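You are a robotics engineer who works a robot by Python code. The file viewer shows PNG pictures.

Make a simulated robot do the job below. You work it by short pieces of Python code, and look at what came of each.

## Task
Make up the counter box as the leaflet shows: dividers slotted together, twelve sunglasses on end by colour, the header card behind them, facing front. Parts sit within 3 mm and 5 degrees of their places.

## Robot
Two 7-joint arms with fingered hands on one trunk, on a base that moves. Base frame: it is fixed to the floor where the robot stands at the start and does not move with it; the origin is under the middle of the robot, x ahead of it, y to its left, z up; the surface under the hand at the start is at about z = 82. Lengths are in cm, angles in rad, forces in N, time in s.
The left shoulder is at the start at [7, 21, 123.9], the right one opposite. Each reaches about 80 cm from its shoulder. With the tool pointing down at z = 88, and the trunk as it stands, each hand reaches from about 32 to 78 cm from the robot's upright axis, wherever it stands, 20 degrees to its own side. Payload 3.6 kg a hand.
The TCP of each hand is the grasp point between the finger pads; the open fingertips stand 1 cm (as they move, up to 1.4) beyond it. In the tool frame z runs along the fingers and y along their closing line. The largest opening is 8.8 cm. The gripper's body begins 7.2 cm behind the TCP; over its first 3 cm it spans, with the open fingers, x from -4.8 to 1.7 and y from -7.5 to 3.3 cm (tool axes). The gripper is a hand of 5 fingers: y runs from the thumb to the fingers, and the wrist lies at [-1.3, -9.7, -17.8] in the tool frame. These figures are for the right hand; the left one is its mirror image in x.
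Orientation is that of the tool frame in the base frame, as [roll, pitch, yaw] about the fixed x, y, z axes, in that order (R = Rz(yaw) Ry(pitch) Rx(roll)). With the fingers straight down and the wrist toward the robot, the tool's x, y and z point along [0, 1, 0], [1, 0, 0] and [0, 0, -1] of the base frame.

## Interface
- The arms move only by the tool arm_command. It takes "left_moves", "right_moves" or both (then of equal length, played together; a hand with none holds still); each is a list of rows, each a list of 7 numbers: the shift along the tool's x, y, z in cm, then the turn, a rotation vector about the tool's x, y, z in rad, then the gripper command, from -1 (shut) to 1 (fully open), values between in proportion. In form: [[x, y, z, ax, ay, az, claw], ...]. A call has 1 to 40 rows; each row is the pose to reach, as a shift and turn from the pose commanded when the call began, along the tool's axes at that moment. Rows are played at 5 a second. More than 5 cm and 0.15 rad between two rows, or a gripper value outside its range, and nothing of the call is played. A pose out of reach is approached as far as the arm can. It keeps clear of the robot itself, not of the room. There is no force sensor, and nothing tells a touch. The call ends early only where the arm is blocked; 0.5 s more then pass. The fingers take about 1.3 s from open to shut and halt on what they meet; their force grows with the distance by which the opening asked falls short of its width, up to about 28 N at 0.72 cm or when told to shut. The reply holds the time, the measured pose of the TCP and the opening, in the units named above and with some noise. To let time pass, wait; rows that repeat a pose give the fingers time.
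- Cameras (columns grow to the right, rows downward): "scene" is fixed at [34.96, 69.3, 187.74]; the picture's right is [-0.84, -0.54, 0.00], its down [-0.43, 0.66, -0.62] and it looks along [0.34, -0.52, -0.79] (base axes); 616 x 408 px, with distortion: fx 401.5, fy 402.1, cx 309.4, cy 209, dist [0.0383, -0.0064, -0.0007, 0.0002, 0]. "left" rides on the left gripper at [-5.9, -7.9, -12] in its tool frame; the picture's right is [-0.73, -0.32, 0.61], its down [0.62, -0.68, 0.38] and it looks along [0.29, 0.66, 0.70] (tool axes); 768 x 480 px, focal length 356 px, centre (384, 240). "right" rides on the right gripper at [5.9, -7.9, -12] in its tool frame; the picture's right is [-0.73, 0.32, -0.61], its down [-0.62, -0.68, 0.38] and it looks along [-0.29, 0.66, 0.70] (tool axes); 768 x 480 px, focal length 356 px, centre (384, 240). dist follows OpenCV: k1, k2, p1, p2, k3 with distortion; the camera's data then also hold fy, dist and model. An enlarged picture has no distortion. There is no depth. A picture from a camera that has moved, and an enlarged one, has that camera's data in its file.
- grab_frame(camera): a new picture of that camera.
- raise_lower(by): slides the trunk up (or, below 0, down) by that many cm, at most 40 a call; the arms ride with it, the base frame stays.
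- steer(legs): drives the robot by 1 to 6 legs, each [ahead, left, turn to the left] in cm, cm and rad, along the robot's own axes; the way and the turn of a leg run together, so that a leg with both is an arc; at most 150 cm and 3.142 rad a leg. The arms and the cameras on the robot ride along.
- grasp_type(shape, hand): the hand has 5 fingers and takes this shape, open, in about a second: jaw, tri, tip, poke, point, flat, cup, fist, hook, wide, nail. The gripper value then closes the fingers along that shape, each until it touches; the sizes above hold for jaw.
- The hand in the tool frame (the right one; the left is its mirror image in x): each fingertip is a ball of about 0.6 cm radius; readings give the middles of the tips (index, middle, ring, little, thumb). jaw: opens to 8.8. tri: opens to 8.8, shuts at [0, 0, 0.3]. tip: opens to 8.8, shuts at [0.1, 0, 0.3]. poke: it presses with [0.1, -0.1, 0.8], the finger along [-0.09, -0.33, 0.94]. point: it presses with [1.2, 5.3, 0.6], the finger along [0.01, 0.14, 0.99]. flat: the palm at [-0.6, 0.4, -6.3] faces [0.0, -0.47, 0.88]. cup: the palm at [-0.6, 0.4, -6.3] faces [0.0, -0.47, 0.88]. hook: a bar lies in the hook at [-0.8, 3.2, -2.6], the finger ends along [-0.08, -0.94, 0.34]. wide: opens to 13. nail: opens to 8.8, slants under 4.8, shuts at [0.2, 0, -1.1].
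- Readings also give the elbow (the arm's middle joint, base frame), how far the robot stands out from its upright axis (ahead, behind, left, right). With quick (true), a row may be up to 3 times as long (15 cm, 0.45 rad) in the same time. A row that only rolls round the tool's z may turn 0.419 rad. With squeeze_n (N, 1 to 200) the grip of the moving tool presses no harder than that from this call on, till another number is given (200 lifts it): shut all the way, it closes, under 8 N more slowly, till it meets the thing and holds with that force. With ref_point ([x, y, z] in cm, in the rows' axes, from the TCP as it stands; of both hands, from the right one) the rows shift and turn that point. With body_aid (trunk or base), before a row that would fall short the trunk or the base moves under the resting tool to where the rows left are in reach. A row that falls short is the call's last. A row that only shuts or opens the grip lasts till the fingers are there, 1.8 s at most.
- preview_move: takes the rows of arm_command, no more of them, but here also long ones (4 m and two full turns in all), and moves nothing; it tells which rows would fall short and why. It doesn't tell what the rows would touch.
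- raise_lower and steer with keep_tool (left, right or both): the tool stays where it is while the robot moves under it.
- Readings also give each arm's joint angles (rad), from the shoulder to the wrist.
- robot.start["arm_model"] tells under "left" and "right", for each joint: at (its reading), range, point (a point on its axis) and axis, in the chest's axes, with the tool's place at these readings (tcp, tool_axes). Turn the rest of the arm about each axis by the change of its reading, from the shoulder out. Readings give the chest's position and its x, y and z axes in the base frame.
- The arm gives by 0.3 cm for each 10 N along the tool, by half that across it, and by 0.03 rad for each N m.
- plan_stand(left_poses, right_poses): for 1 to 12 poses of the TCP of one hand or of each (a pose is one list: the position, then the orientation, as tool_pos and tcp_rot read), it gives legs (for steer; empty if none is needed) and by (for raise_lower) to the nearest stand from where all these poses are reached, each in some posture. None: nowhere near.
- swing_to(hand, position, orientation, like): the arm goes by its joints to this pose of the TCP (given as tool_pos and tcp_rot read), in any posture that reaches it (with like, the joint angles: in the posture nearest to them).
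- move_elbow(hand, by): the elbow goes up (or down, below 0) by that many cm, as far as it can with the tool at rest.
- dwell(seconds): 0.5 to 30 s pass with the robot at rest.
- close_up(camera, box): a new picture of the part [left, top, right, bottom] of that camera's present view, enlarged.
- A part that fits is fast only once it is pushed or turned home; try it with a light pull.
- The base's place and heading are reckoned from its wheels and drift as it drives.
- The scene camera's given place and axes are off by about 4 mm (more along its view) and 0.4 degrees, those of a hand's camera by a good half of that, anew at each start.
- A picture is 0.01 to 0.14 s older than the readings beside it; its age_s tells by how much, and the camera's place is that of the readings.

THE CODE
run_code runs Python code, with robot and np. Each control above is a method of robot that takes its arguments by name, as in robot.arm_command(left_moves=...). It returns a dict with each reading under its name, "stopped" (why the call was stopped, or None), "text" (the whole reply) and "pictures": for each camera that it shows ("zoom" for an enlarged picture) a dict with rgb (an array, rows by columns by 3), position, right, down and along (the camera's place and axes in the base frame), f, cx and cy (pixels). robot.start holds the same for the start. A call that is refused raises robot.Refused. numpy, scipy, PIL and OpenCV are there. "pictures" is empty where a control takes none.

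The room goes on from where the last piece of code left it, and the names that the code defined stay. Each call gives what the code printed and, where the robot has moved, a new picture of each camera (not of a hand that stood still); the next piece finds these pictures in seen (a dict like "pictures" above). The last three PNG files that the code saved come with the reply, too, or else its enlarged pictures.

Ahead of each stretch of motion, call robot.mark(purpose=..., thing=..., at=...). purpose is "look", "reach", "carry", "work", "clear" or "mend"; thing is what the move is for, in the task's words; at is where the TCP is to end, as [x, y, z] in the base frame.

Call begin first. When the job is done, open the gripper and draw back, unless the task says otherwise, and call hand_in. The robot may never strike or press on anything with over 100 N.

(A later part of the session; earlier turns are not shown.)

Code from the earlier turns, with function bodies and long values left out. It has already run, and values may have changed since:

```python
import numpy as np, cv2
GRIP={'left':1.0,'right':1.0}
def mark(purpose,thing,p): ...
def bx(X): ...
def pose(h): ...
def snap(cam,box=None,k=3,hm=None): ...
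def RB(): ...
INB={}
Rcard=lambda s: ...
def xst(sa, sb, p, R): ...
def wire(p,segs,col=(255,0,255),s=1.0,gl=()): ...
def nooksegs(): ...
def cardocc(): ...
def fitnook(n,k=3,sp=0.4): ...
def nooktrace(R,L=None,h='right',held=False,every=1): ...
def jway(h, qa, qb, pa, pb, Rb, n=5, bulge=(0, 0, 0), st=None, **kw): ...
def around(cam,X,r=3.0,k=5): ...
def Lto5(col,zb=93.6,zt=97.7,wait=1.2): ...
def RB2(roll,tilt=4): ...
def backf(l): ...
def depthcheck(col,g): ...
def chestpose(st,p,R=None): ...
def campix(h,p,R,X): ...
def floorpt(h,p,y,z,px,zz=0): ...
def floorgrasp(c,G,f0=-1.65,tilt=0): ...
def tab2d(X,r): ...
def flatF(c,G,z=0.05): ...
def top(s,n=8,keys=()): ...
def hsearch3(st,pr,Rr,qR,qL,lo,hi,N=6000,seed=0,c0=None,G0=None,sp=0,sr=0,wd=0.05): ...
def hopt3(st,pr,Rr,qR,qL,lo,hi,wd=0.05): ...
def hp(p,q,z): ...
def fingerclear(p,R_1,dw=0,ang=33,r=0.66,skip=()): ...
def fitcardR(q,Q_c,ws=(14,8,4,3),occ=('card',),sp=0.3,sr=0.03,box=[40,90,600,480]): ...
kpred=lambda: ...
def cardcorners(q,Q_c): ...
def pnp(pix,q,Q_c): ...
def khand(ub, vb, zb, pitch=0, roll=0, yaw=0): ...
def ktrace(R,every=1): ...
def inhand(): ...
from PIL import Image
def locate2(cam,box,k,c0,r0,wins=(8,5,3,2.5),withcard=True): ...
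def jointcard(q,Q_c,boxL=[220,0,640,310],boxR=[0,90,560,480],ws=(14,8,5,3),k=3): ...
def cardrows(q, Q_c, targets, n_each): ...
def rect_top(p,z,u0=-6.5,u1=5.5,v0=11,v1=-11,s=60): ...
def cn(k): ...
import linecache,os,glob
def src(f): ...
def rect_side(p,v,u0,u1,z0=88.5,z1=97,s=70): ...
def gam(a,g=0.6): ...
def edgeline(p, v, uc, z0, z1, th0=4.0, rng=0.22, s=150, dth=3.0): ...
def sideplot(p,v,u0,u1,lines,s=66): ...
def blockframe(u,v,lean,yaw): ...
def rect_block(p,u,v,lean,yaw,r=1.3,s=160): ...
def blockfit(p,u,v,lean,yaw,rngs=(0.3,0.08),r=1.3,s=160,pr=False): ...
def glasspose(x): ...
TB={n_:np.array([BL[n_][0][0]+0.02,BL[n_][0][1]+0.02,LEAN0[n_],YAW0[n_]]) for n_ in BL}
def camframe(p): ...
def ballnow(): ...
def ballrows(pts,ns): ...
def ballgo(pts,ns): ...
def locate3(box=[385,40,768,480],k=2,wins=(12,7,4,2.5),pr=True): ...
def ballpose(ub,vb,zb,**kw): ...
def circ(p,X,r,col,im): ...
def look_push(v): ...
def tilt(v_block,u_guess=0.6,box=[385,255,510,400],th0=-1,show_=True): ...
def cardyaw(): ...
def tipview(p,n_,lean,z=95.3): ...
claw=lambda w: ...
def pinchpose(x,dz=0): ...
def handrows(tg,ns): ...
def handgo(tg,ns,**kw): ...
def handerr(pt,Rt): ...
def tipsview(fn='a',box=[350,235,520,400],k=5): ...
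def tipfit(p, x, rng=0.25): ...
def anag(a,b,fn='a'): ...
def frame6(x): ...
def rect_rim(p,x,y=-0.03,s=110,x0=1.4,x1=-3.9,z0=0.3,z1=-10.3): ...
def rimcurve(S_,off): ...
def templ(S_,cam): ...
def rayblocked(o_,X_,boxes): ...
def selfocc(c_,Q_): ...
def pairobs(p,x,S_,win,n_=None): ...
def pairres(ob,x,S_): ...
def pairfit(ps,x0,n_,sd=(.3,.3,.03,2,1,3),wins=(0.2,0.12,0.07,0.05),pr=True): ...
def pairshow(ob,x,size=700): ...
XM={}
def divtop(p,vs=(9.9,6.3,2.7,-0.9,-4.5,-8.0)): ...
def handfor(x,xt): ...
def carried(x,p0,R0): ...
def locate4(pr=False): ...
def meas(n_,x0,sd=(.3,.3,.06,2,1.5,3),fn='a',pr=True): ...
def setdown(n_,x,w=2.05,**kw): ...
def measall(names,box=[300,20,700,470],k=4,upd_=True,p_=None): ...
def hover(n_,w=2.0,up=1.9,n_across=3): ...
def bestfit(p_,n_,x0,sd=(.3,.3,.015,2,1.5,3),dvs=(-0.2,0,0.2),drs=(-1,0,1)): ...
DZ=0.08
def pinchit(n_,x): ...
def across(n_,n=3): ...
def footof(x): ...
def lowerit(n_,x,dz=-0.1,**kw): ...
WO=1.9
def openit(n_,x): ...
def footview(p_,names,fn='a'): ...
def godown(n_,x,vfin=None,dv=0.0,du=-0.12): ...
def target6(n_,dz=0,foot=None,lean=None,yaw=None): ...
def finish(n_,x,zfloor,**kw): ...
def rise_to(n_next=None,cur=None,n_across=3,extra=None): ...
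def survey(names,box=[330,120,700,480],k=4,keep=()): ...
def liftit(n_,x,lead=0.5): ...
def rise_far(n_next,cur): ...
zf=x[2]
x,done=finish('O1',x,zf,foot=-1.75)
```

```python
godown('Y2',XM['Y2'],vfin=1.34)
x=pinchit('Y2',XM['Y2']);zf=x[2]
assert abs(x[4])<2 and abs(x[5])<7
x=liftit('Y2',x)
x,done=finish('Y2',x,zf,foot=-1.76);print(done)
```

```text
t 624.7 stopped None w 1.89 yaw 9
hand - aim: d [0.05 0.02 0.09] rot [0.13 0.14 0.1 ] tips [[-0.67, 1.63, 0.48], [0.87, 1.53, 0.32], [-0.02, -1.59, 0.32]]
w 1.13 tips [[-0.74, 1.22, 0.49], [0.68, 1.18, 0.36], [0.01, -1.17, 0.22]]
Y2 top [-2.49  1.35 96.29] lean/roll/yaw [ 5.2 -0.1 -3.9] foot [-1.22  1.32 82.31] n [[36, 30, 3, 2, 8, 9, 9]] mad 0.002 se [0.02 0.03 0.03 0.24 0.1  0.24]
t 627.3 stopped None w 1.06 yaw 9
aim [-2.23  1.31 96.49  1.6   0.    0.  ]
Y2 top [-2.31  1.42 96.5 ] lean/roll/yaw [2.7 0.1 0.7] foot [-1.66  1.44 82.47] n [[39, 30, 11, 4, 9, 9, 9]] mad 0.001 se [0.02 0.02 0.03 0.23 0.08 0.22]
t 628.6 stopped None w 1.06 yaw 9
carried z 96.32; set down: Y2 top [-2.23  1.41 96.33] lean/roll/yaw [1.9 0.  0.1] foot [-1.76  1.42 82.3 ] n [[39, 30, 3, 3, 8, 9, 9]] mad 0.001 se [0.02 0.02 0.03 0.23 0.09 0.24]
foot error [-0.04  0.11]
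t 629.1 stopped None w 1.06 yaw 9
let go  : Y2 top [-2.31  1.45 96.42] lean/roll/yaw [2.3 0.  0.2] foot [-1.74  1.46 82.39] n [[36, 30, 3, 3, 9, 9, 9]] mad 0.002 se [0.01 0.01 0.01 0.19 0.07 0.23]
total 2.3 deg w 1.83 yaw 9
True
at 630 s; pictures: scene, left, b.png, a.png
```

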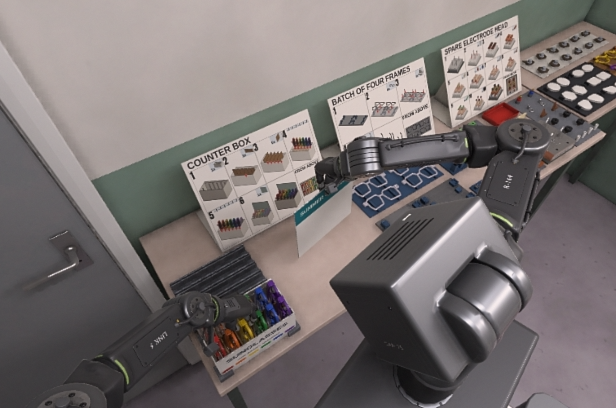

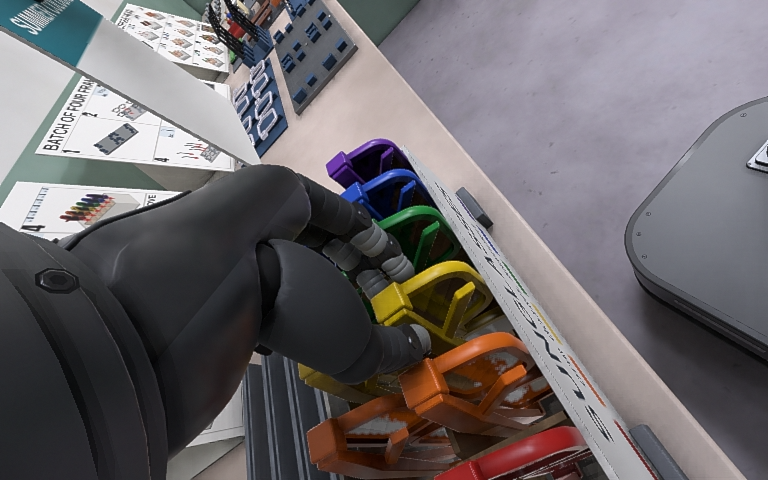

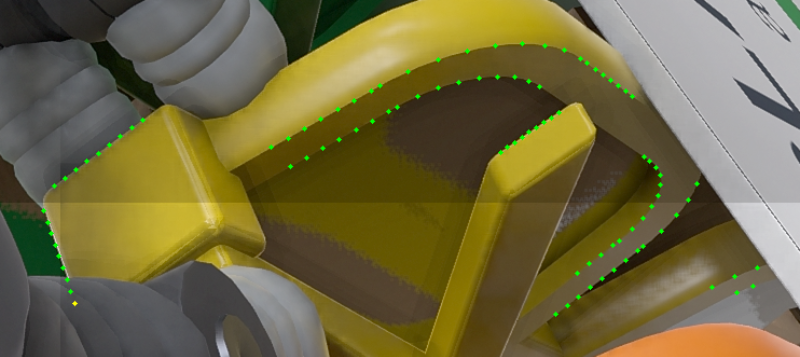

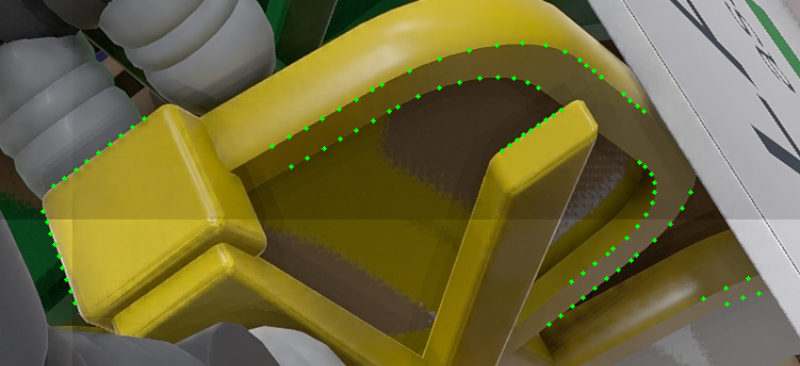

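```python
TB['Y2'][1]=1.40;INB['Y2']=glasspose(TB['Y2'])
rise_to('G1','Y2');p_=survey(['O1','Y2','G1','B2'],box=[330,150,680,480],k=5,keep=('Y2','O1'));tipsview()
```

```text
shift 0.01
t 633.0 stopped None w 1.83 yaw 9
hand - aim: d [ 0.02 -0.12 -0.11] rot [-0.13  0.13 -0.16] tips [[-0.81, 1.59, 0.4], [0.89, 1.53, 0.33], [-0.04, -1.73, 0.26]]
O1 top [-2.46  5.01 96.42] lean/roll/yaw [ 4.2 -0.5 -0.3] foot [-1.45  4.88 82.42] n [[37, 47, 11, 12, 0, 6, 3]] mad 0.010 se [0.05 0.01 0.01 0.81 0.06 0.16]
Y2 top [-2.36  1.33 96.42] lean/roll/yaw [ 3.3 -0.2  0.2] foot [-1.56  1.28 82.4 ] n [[27, 27, 2, 6, 9, 9, 9]] mad 0.004 se [0.01 0.01 0.01 0.3  0.08 0.24]
G1 top [-2.52 -2.43 96.42] lean/roll/yaw [ 5.1 -0.6 -4. ] foot [-1.27 -2.57 82.43] n [[33, 26, 11, 13, 7, 9, 9]] mad 0.002 se [0.02 0.01 0.01 0.26 0.07 0.2 ]
B2 top [-2.49 -5.81 96.42] lean/roll/yaw [ 4.4 -0.4 -2. ] foot [-1.41 -5.91 82.42] n [[20, 23, 0, 0, 5, 5, 9]] mad 0.004 se [0.02 0.02 0.01 0.3  0.26 0.48]
at 633 s; pictures: scene, left, a.png
```

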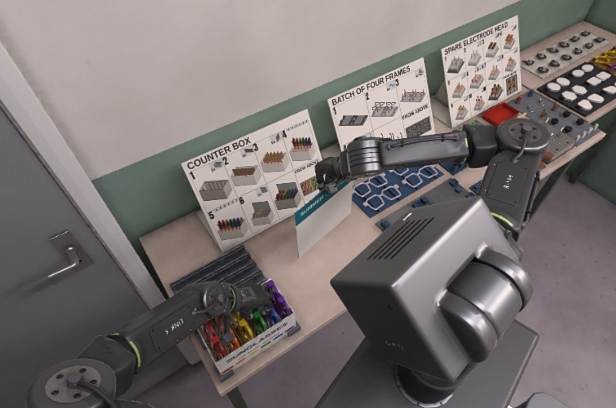

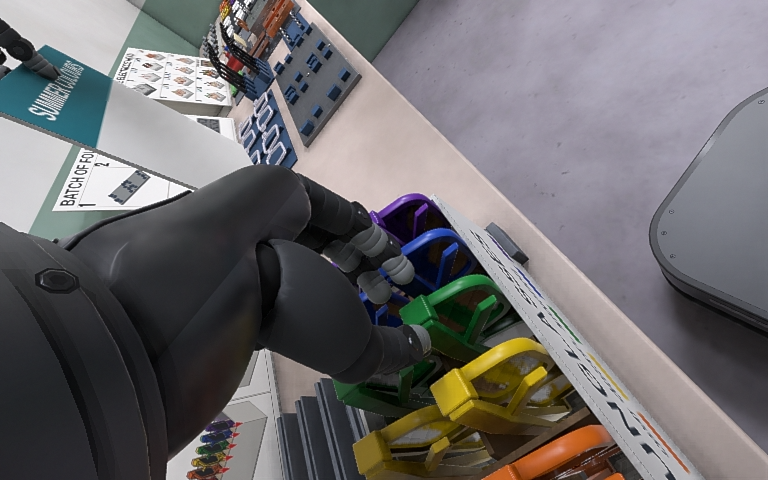

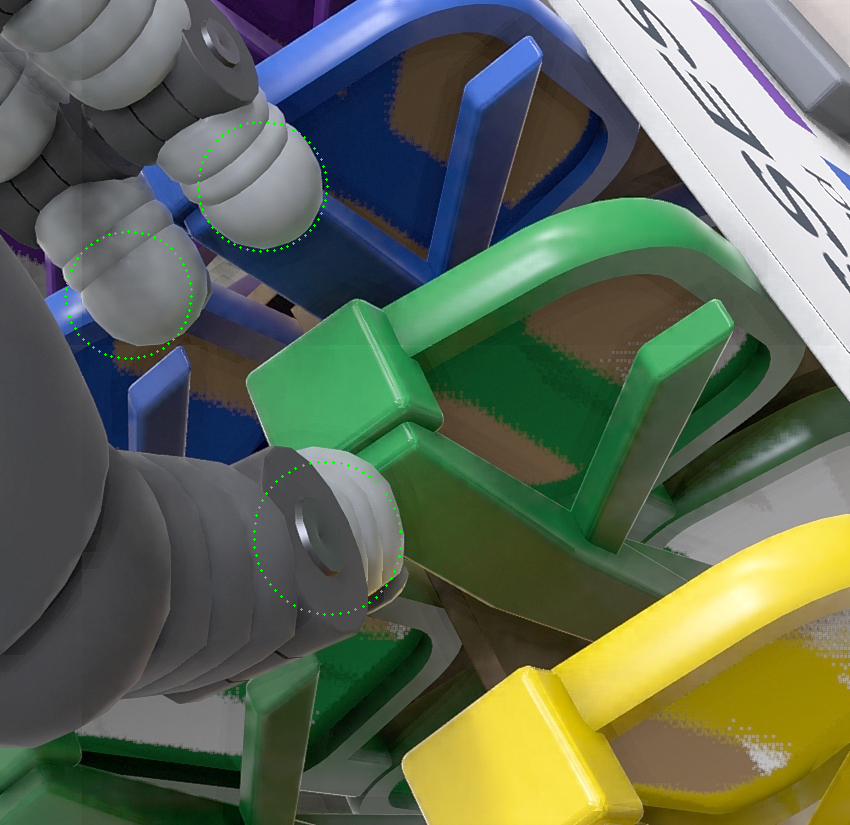

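```python
godown('G1',XM['G1'],vfin=-2.32)
x=pinchit('G1',XM['G1']);zf=x[2]
assert abs(x[4])<2 and abs(x[5])<8
x=liftit('G1',x)
x,done=finish('G1',x,zf,foot=-1.74);print(done)
```

```text
t 634.9 stopped None w 1.83 yaw 9
hand - aim: d [-0.03 -0.08  0.12] rot [-0.02  0.03 -0.14] tips [[-0.81, 1.59, 0.4], [0.89, 1.53, 0.33], [-0.04, -1.73, 0.26]]
w 1.15 tips [[-0.67, 1.12, 0.41], [0.7, 1.1, 0.42], [0.03, -1.28, 0.18]]
G1 top [-2.51 -2.24 96.39] lean/roll/yaw [ 5.1 -1.1 -3. ] foot [-1.25 -2.52 82.41] n [[35, 30, 3, 3, 9, 9, 9]] mad 0.002 se [0.02 0.03 0.03 0.23 0.1  0.27]
t 638.1 stopped None w 1.15 yaw 7
aim [-2.23 -2.29 96.59  1.6   0.    0.  ]
G1 top [-2.26 -2.2  96.6 ] lean/roll/yaw [ 3.5  0.3 -0.4] foot [-1.41 -2.13 82.59] n [[43, 28, 11, 4, 8, 9, 9]] mad 0.002 se [0.02 0.02 0.03 0.2  0.09 0.23]
t 639.0 stopped None w 1.15 yaw 7
carried z 96.32; set down: G1 top [-2.25 -2.3  96.32] lean/roll/yaw [1.9 0.  0.2] foot [-1.78 -2.29 82.29] n [[36, 28, 11, 6, 8, 9, 9]] mad 0.002 se [0.02 0.02 0.03 0.22 0.08 0.23]
foot error [-0.06 -0.  ]
let go  : G1 top [-2.35 -2.26 96.41] lean/roll/yaw [ 2.3 -0.7 -1.8] foot [-1.78 -2.43 82.39] n [[32, 28, 11, 6, 9, 9, 9]] mad 0.004 se [0.01 0.01 0.01 0.21 0.07 0.26]
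total 3.0 deg w 1.9 yaw 6
True
at 640 s; pictures: scene, left, b.png, a.png
```

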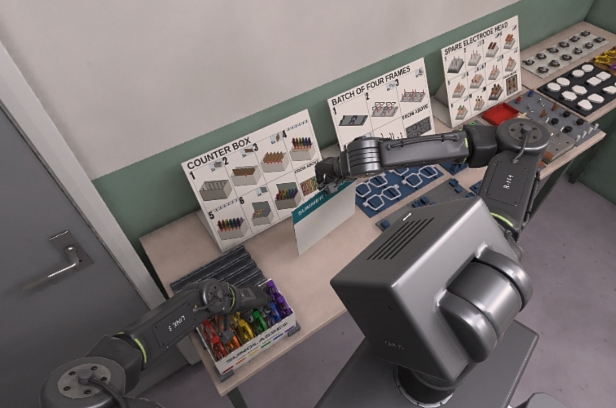

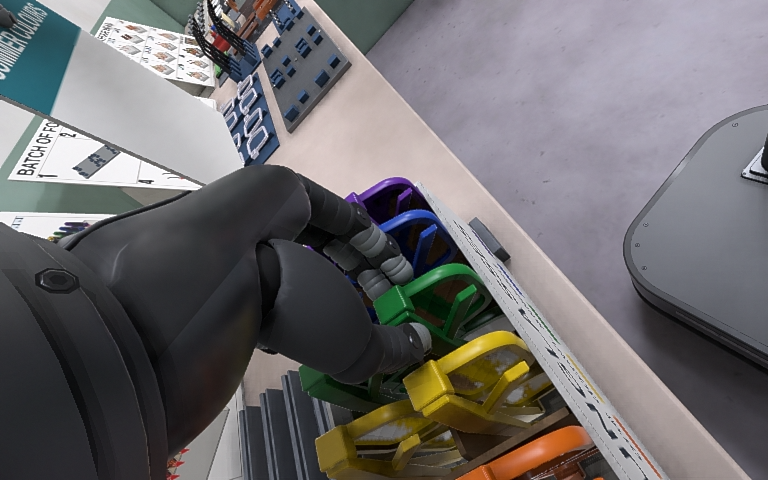

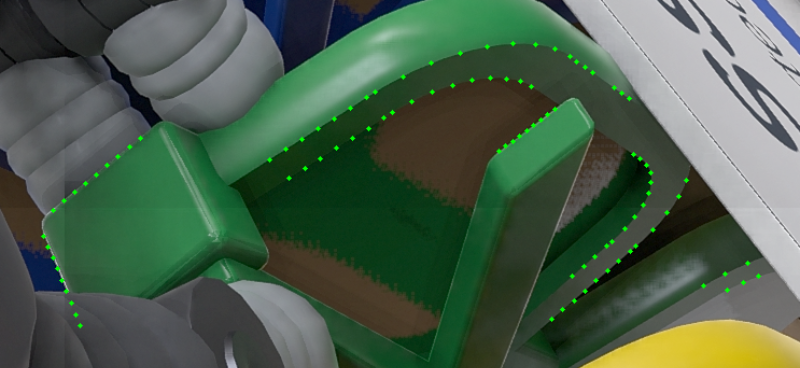

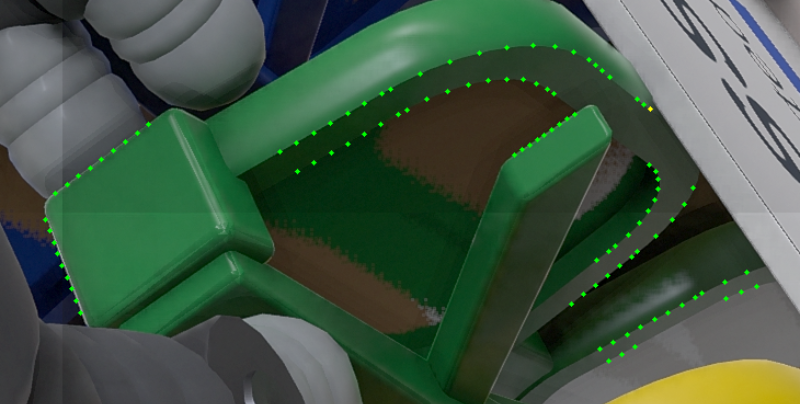

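```python
TB['G1'][1]=-2.32;INB['G1']=glasspose(TB['G1'])
rise_to('B2','G1');p_=survey(['Y2','G1','B2','P2'],box=[330,150,680,480],k=5,keep=('Y2','G1'));tipsview()
```

```text
shift 0.03
t 643.4 stopped None w 1.9 yaw 6
hand - aim: d [-0.05 -0.28 -0.12] rot [-0.19 -0.04 -0.01] tips [[-0.78, 1.62, 0.36], [0.72, 1.49, 0.33], [0.02, -1.6, 0.24]]
Y2 top [-2.32  1.81 96.42] lean/roll/yaw [ 2.3 -2.5 -0.6] foot [-1.77  1.2  82.4 ] n [[31, 39, 10, 11, 0, 0, 0]] mad 0.005 se [0.28 0.01 0.01 1.97 0.07 0.2 ]
G1 top [-2.38 -2.41 96.42] lean/roll/yaw [ 2.9 -0.8 -2.2] foot [-1.67 -2.59 82.4 ] n [[25, 27, 0, 3, 9, 9, 9]] mad 0.003 se [0.01 0.01 0.01 0.28 0.1  0.22]
B2 top [-2.51 -5.94 96.42] lean/roll/yaw [ 4.9 -0.5 -3. ] foot [-1.32 -6.06 82.43] n [[31, 26, 11, 12, 8, 9, 9]] mad 0.002 se [0.02 0.01 0.01 0.27 0.06 0.2 ]
P2 top [-2.4  -9.29 96.42] lean/roll/yaw [ 3.  -0.4 -1.8] foot [-1.66 -9.38 82.4 ] n [[24, 23, 0, 0, 8, 1, 9]] mad 0.003 se [0.02 0.02 0.01 0.27 0.25 0.48]
at 643 s; pictures: scene, left, a.png
```

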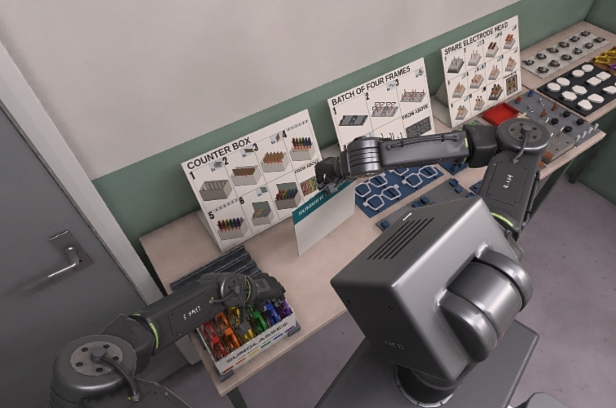

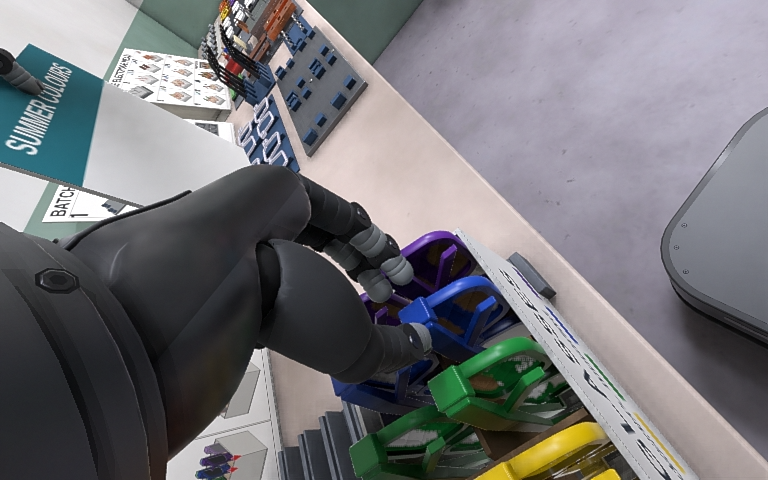

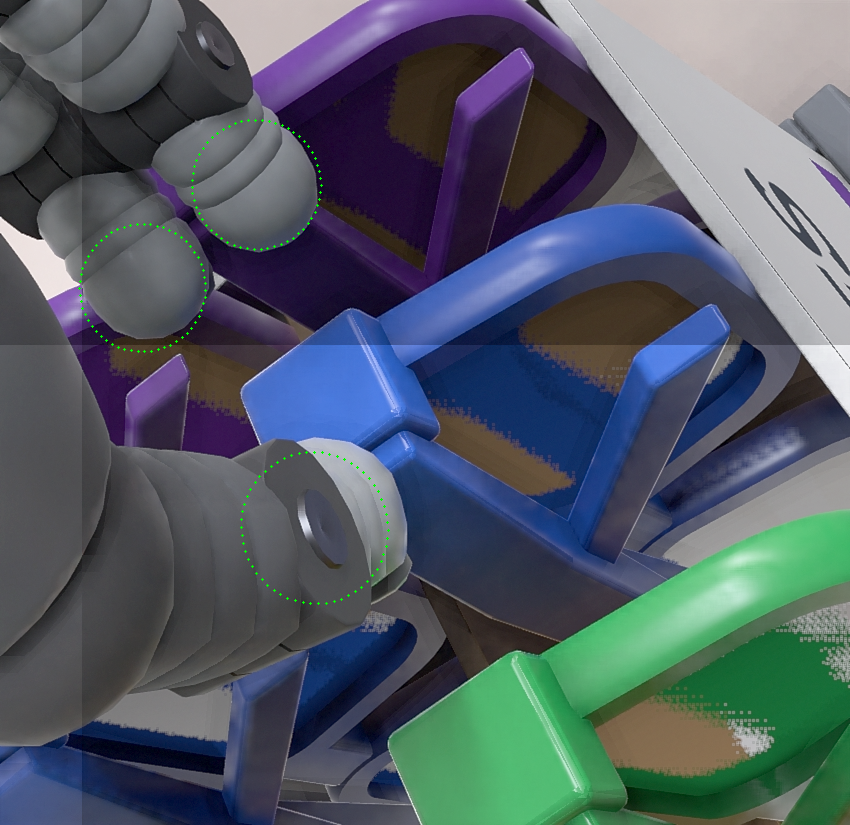

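```python
pl,ov=locate3(box=[330,180,740,480],k=3,wins=(9,6,4,2.5));Image.fromarray(ov).save('/tmp/a.png')
pSn=snap('scene',[185,262,308,385],6)
Image.fromarray(gam(rect_top(pSn,96.42,u0=-7,u1=4.8,v0=11,v1=-11,s=70),.8)).save('/tmp/b.png')
```

```text
edges ['boxF1', 'boxF1', 'boxF2', 'boxB1', 'boxB1', 'c31', 'c31'] rms 0.63 d [ 0.04 -0.08  0.06] [-0.12 -0.1  -0.08] ball [-2.98 -5.72 97.58]
at 643 s; pictures: a.png, b.png
```

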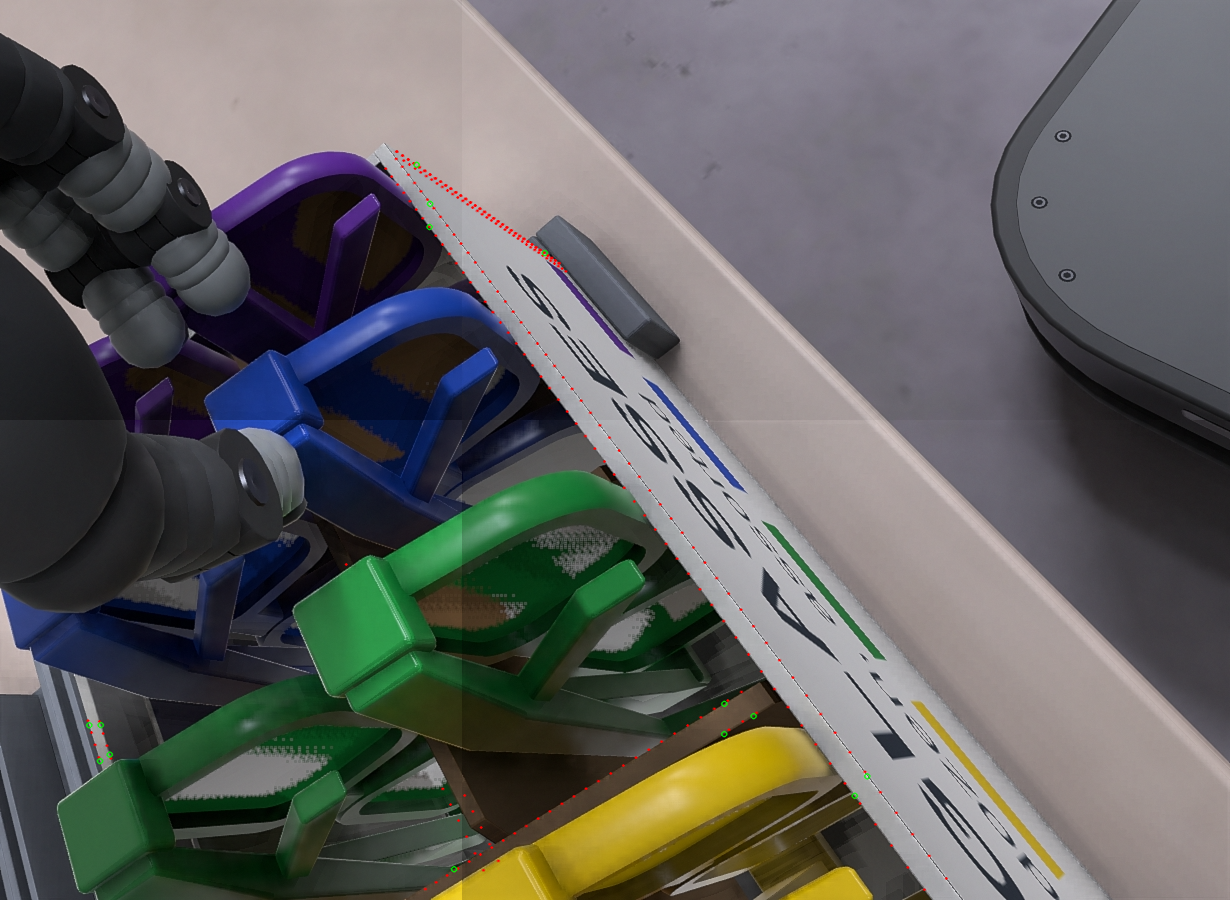

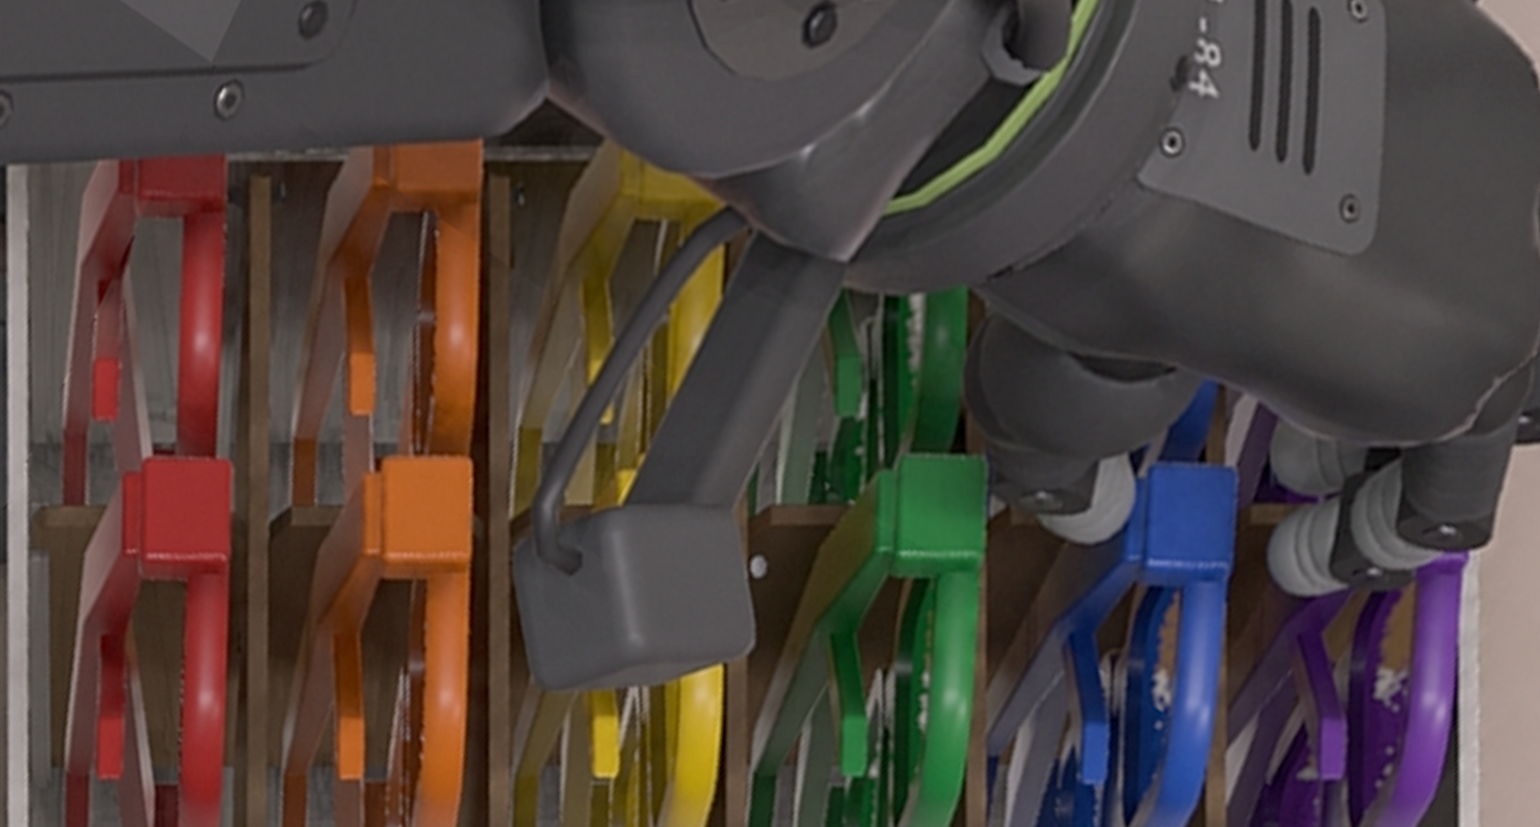

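```python
godown('B2',XM['B2'],vfin=-5.88)
x=pinchit('B2',XM['B2']);zf=x[2]
assert abs(x[4])<2 and abs(x[5])<8
x=liftit('B2',x)
x,done=finish('B2',x,zf,foot=-1.72,yaw=0.6);print(done)
```

```text
t 644.9 stopped None w 1.9 yaw 12
hand - aim: d [0.06 0.12 0.13] rot [ 0.37  0.26 -0.06] tips [[-0.78, 1.62, 0.36], [0.72, 1.49, 0.33], [0.02, -1.6, 0.24]]
w 1.17 tips [[-0.8, 1.12, 0.43], [0.74, 1.22, 0.33], [0.0, -1.31, 0.23]]
B2 top [-2.48 -5.64 96.3 ] lean/roll/yaw [ 5.1 -2.6 -4.5] foot [-1.24 -6.28 82.33] n [[34, 26, 2, 2, 8, 9, 9]] mad 0.002 se [0.02 0.03 0.03 0.25 0.1  0.25]
Traceback (most recent call last):
  File "code421", line 3, in <module>
    assert abs(x[4])<2 and abs(x[5])<8
           ^^^^^^^^^^^^^^^^^^^^^^^^^^^
AssertionError
at 646 s; pictures: scene, left, b.png
```

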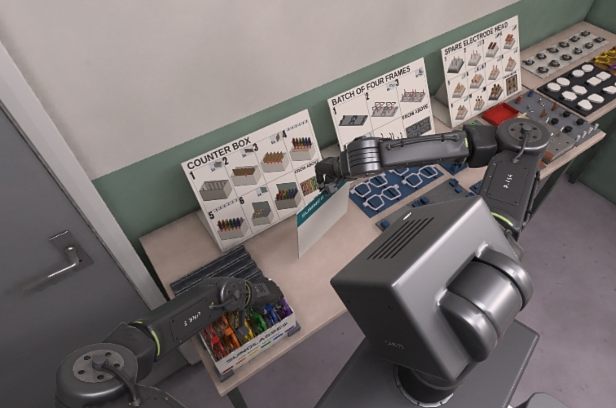

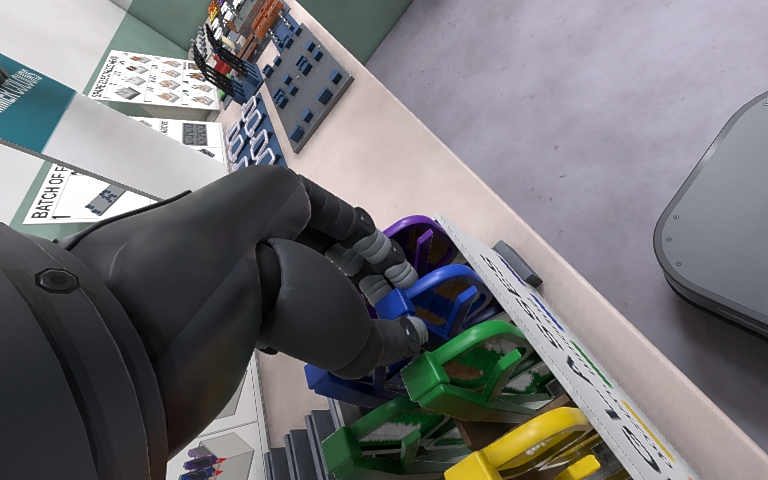

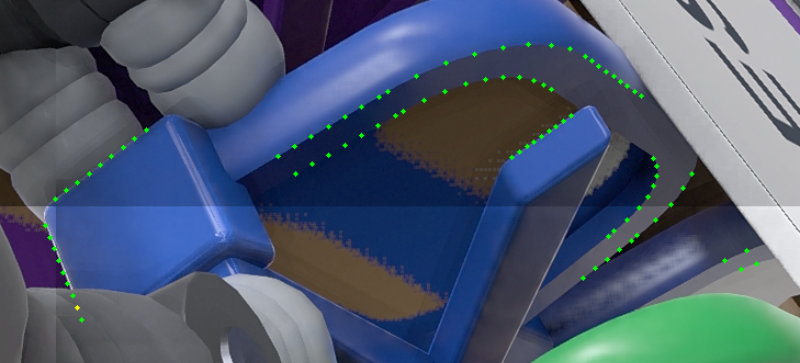

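```python
x=liftit('B2',x)
p_=survey(['G1'],box=[370,280,620,470],k=5,keep=('G1',))
```

```text
t 647.9 stopped None w 1.17 yaw 16
aim [-2.23 -5.89 96.5   1.6   0.    0.  ]
B2 top [-2.27 -5.88 96.42] lean/roll/yaw [ 1.9 -0.5 -0. ] foot [-1.8  -5.99 82.39] n [[36, 27, 11, 12, 9, 9, 9]] mad 0.002 se [0.02 0.02 0.03 0.25 0.08 0.21]
G1 top [-2.37 -2.36 96.41] lean/roll/yaw [ 2.9 -0.8 -1.4] foot [-1.65 -2.57 82.39] n [[26, 31, 1, 1, 9, 9, 9]] mad 0.004 se [0.01 0.01 0.01 0.27 0.13 0.24]
at 648 s; pictures: scene, left, a.png
```

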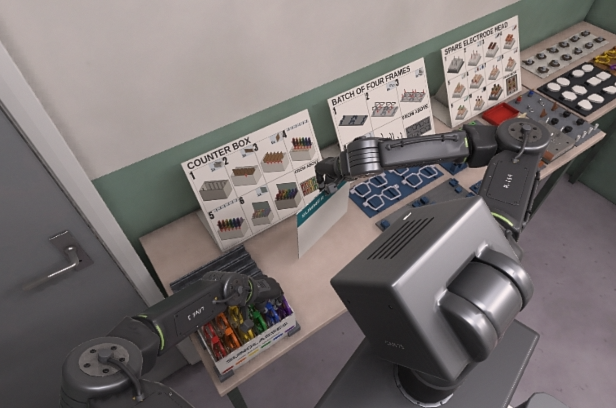

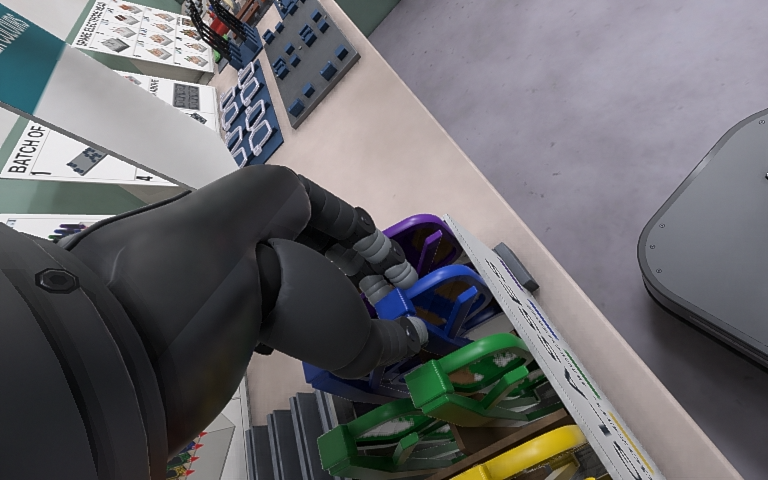

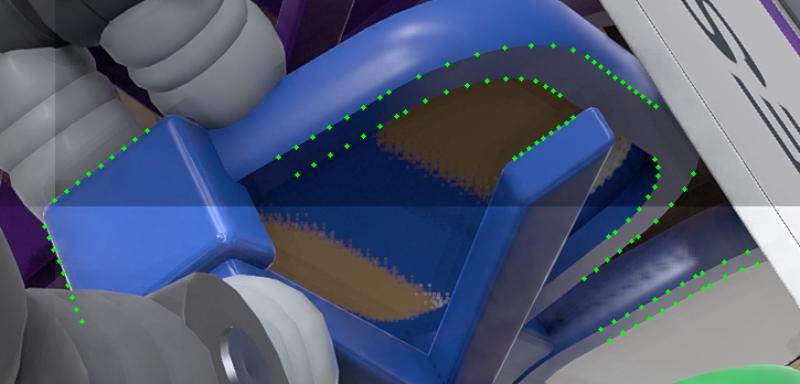

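```python
x,done=finish('B2',x,96.33,foot=-1.70,yaw=0.6);print(done)
XM['G1']=np.array([-2.37,-2.40,96.42,2.6,0,-1.8]);XM['Y2']=np.array([-2.33,1.35,96.42,2.5,0,0])
pf=snap('left',[470,330,680,480],6);footview(pf,['Y2','G1'],'b');print(TB['Y2'],TB['G1'],bx(camframe(pf)[0]))
```

```text
t 648.7 stopped None w 1.17 yaw 16
carried z 96.34; set down: B2 top [-2.24 -5.96 96.33] lean/roll/yaw [2.1 0.1 0.4] foot [-1.74 -5.94 82.3 ] n [[36, 27, 11, 12, 9, 9, 9]] mad 0.001 se [0.02 0.02 0.03 0.25 0.07 0.21]
foot error [-0.02 -0.05]
t 649.1 stopped None w 1.23 yaw 16
let go  : B2 top [-2.31 -5.86 96.41] lean/roll/yaw [ 2.4 -0.3  0.7] foot [-1.73 -5.93 82.39] n [[34, 26, 11, 12, 9, 9, 9]] mad 0.003 se [0.02 0.01 0.01 0.29 0.06 0.23]
total 2.5 deg w 1.91 yaw 16
True
[-2.33  1.4   2.32  0.24] [-2.37 -2.32  2.34 -1.78] [ -8.87   1.4  108.47]
at 650 s; pictures: scene, left, a.png, b.png
```

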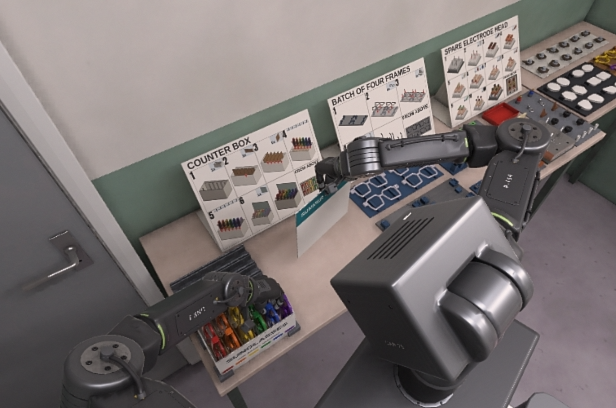

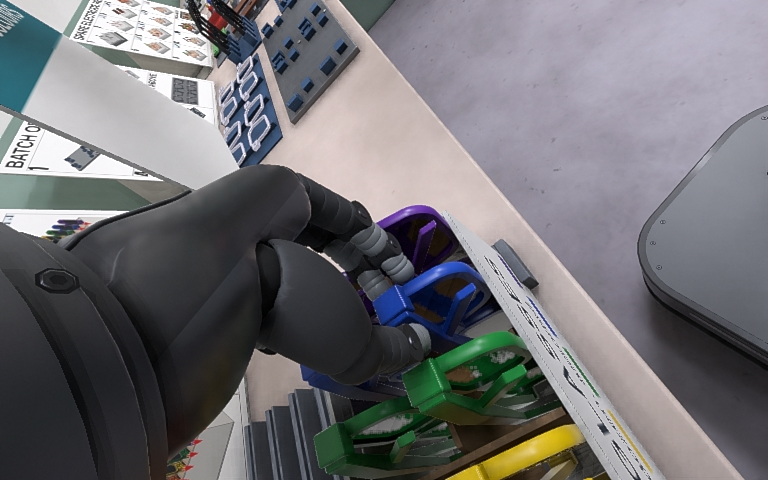

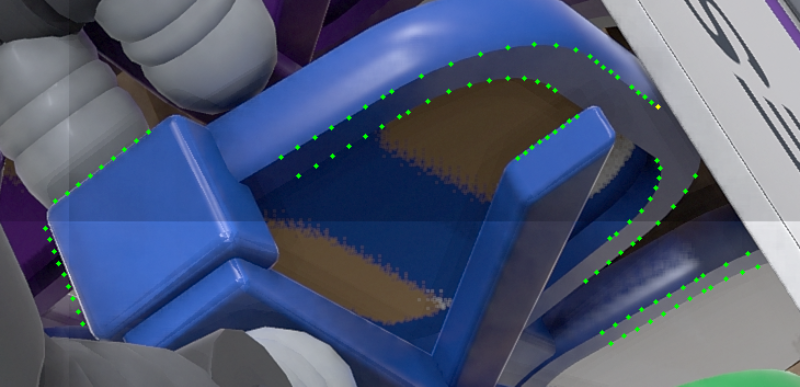

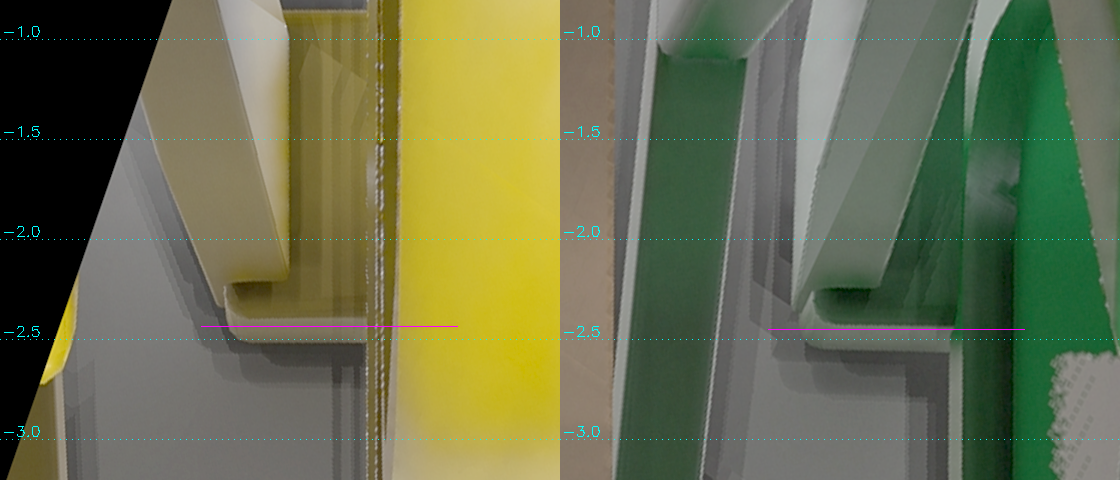

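```python
import subprocess
print(glob.glob('*'))
pics=[(k,v['rgb'].shape,v.get('cam')) for k,v in list(globals().items()) if isinstance(v,dict) and 'rgb' in v];print(pics)
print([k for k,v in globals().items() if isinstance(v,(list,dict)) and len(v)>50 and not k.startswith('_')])
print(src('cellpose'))
Image.fromarray(gam(snap('scene',[290,160,335,205],20)['rgb'],.9)).save('/tmp/a.png')
```

```text
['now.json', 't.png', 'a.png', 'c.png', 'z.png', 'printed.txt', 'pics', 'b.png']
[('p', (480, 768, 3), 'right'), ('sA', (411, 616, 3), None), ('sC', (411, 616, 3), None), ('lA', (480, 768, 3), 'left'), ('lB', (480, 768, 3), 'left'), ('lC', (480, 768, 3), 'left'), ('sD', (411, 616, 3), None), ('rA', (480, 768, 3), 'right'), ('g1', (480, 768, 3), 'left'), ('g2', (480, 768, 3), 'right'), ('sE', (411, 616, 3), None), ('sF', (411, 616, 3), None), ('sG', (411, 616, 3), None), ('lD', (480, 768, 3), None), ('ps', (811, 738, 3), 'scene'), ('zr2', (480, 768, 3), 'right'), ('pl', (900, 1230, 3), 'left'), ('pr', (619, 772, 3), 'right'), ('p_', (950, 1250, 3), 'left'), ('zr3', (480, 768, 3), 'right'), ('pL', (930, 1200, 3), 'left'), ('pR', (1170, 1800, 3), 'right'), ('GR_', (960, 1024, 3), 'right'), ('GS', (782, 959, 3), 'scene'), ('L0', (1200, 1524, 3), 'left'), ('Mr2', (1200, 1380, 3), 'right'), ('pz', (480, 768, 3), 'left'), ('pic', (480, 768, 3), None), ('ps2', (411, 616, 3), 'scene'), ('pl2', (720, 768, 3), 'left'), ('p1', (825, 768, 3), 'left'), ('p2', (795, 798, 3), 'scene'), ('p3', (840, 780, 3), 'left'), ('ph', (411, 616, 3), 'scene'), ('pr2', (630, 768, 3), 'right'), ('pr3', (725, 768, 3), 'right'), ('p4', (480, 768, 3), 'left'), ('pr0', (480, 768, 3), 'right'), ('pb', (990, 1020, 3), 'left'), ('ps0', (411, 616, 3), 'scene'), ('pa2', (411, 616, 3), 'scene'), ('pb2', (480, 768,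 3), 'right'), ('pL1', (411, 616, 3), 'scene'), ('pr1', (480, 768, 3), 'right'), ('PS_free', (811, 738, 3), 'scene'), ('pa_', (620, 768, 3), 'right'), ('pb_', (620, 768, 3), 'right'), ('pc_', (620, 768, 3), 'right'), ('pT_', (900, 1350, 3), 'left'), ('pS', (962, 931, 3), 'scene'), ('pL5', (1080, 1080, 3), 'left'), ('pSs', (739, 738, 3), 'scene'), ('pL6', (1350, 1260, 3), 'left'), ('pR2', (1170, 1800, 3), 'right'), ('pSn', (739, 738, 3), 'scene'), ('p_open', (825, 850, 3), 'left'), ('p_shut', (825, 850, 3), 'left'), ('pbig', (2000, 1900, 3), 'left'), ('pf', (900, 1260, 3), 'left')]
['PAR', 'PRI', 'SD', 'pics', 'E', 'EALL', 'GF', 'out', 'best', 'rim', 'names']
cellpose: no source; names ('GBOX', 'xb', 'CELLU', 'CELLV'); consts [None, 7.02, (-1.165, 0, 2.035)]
at 650 s; pictures: a.png
```

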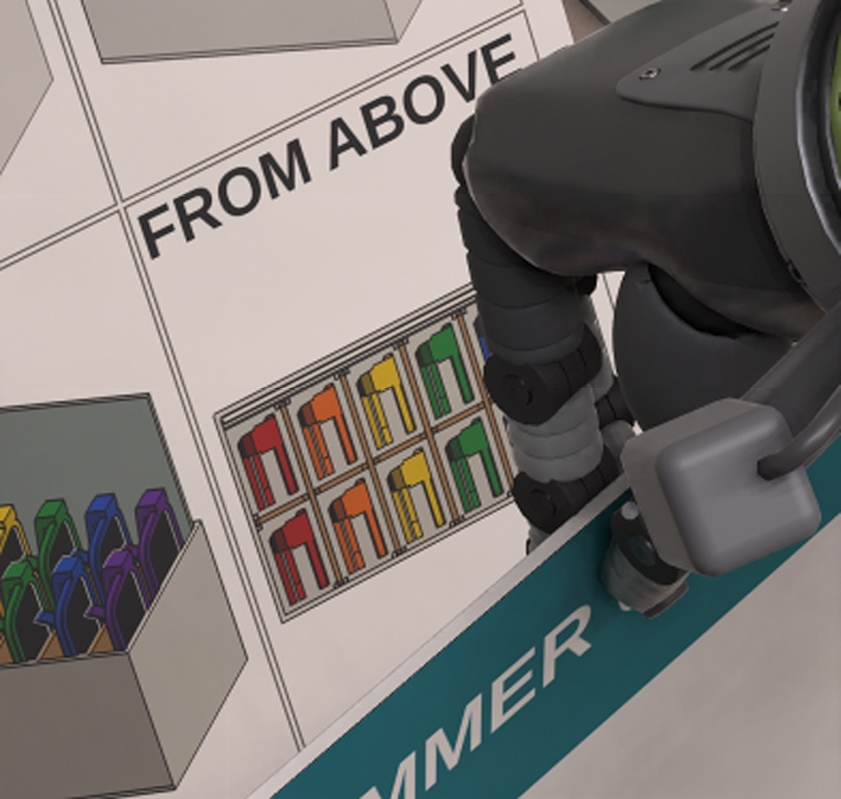

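```python
import inspect
TB['B2'][1]=-5.92
p0,R0=pose('left');S_=lambda dv,dz:p0+RB()@[0,dv,dz];sh=float(np.clip(TB['B2'][1]+0.22-bx(p0)[1],-0.08,0.15));print('shift %.2f'%sh)
pt,Rt=pinchpose(TB['O2'],1.9+DZ);g=GRIP['left']
print(np.round(bx(p0),2),np.round(bx(pt),2),DZ,WO,g)
mark('mend','back orange sunglasses (a little over 3 mm ahead of its place)',pinchpose(TB['O2'])[0])
handgo([(S_(0.75*sh,0.1),R0,g),(S_(sh,0.95),R0,g),(S_(sh+0.1,2.7),R0,g),(pt+[0,0,0.9],Rt,g),(pt,Rt,g)],[1,5,2,[0.08,0.25,0.46,0.67,0.85,0.97],2]);locate4(True);handerr(pt,Rt)
```

```text
shift 0.07
[-2.44 -5.77 95.94] [ 2.81  4.95 97.88] 0.08 1.9 -0.5681818181818182
t 654.1 stopped None w 1.99 yaw 11
edges ['boxF1', 'boxF1', 'boxB1', 'boxB1', 'boxL0', 'boxI1', 'c21', 'c31', 'c41'] rms 0.74 d [-0.07 -0.21  0.22] [ 0.01 -0.12 -0.23] ball [ 2.48  4.91 97.85]
hand - aim: d [-0.04 -0.23  0.17] rot [-0.02  0.35  0.28] tips [[-0.84, 1.57, 0.3], [0.71, 1.63, 0.29], [0.01, -1.61, 0.23]]
at 654 s; pictures: scene, left, 2998_zoom.png, 2999_zoom.png, 3000_zoom.png
```

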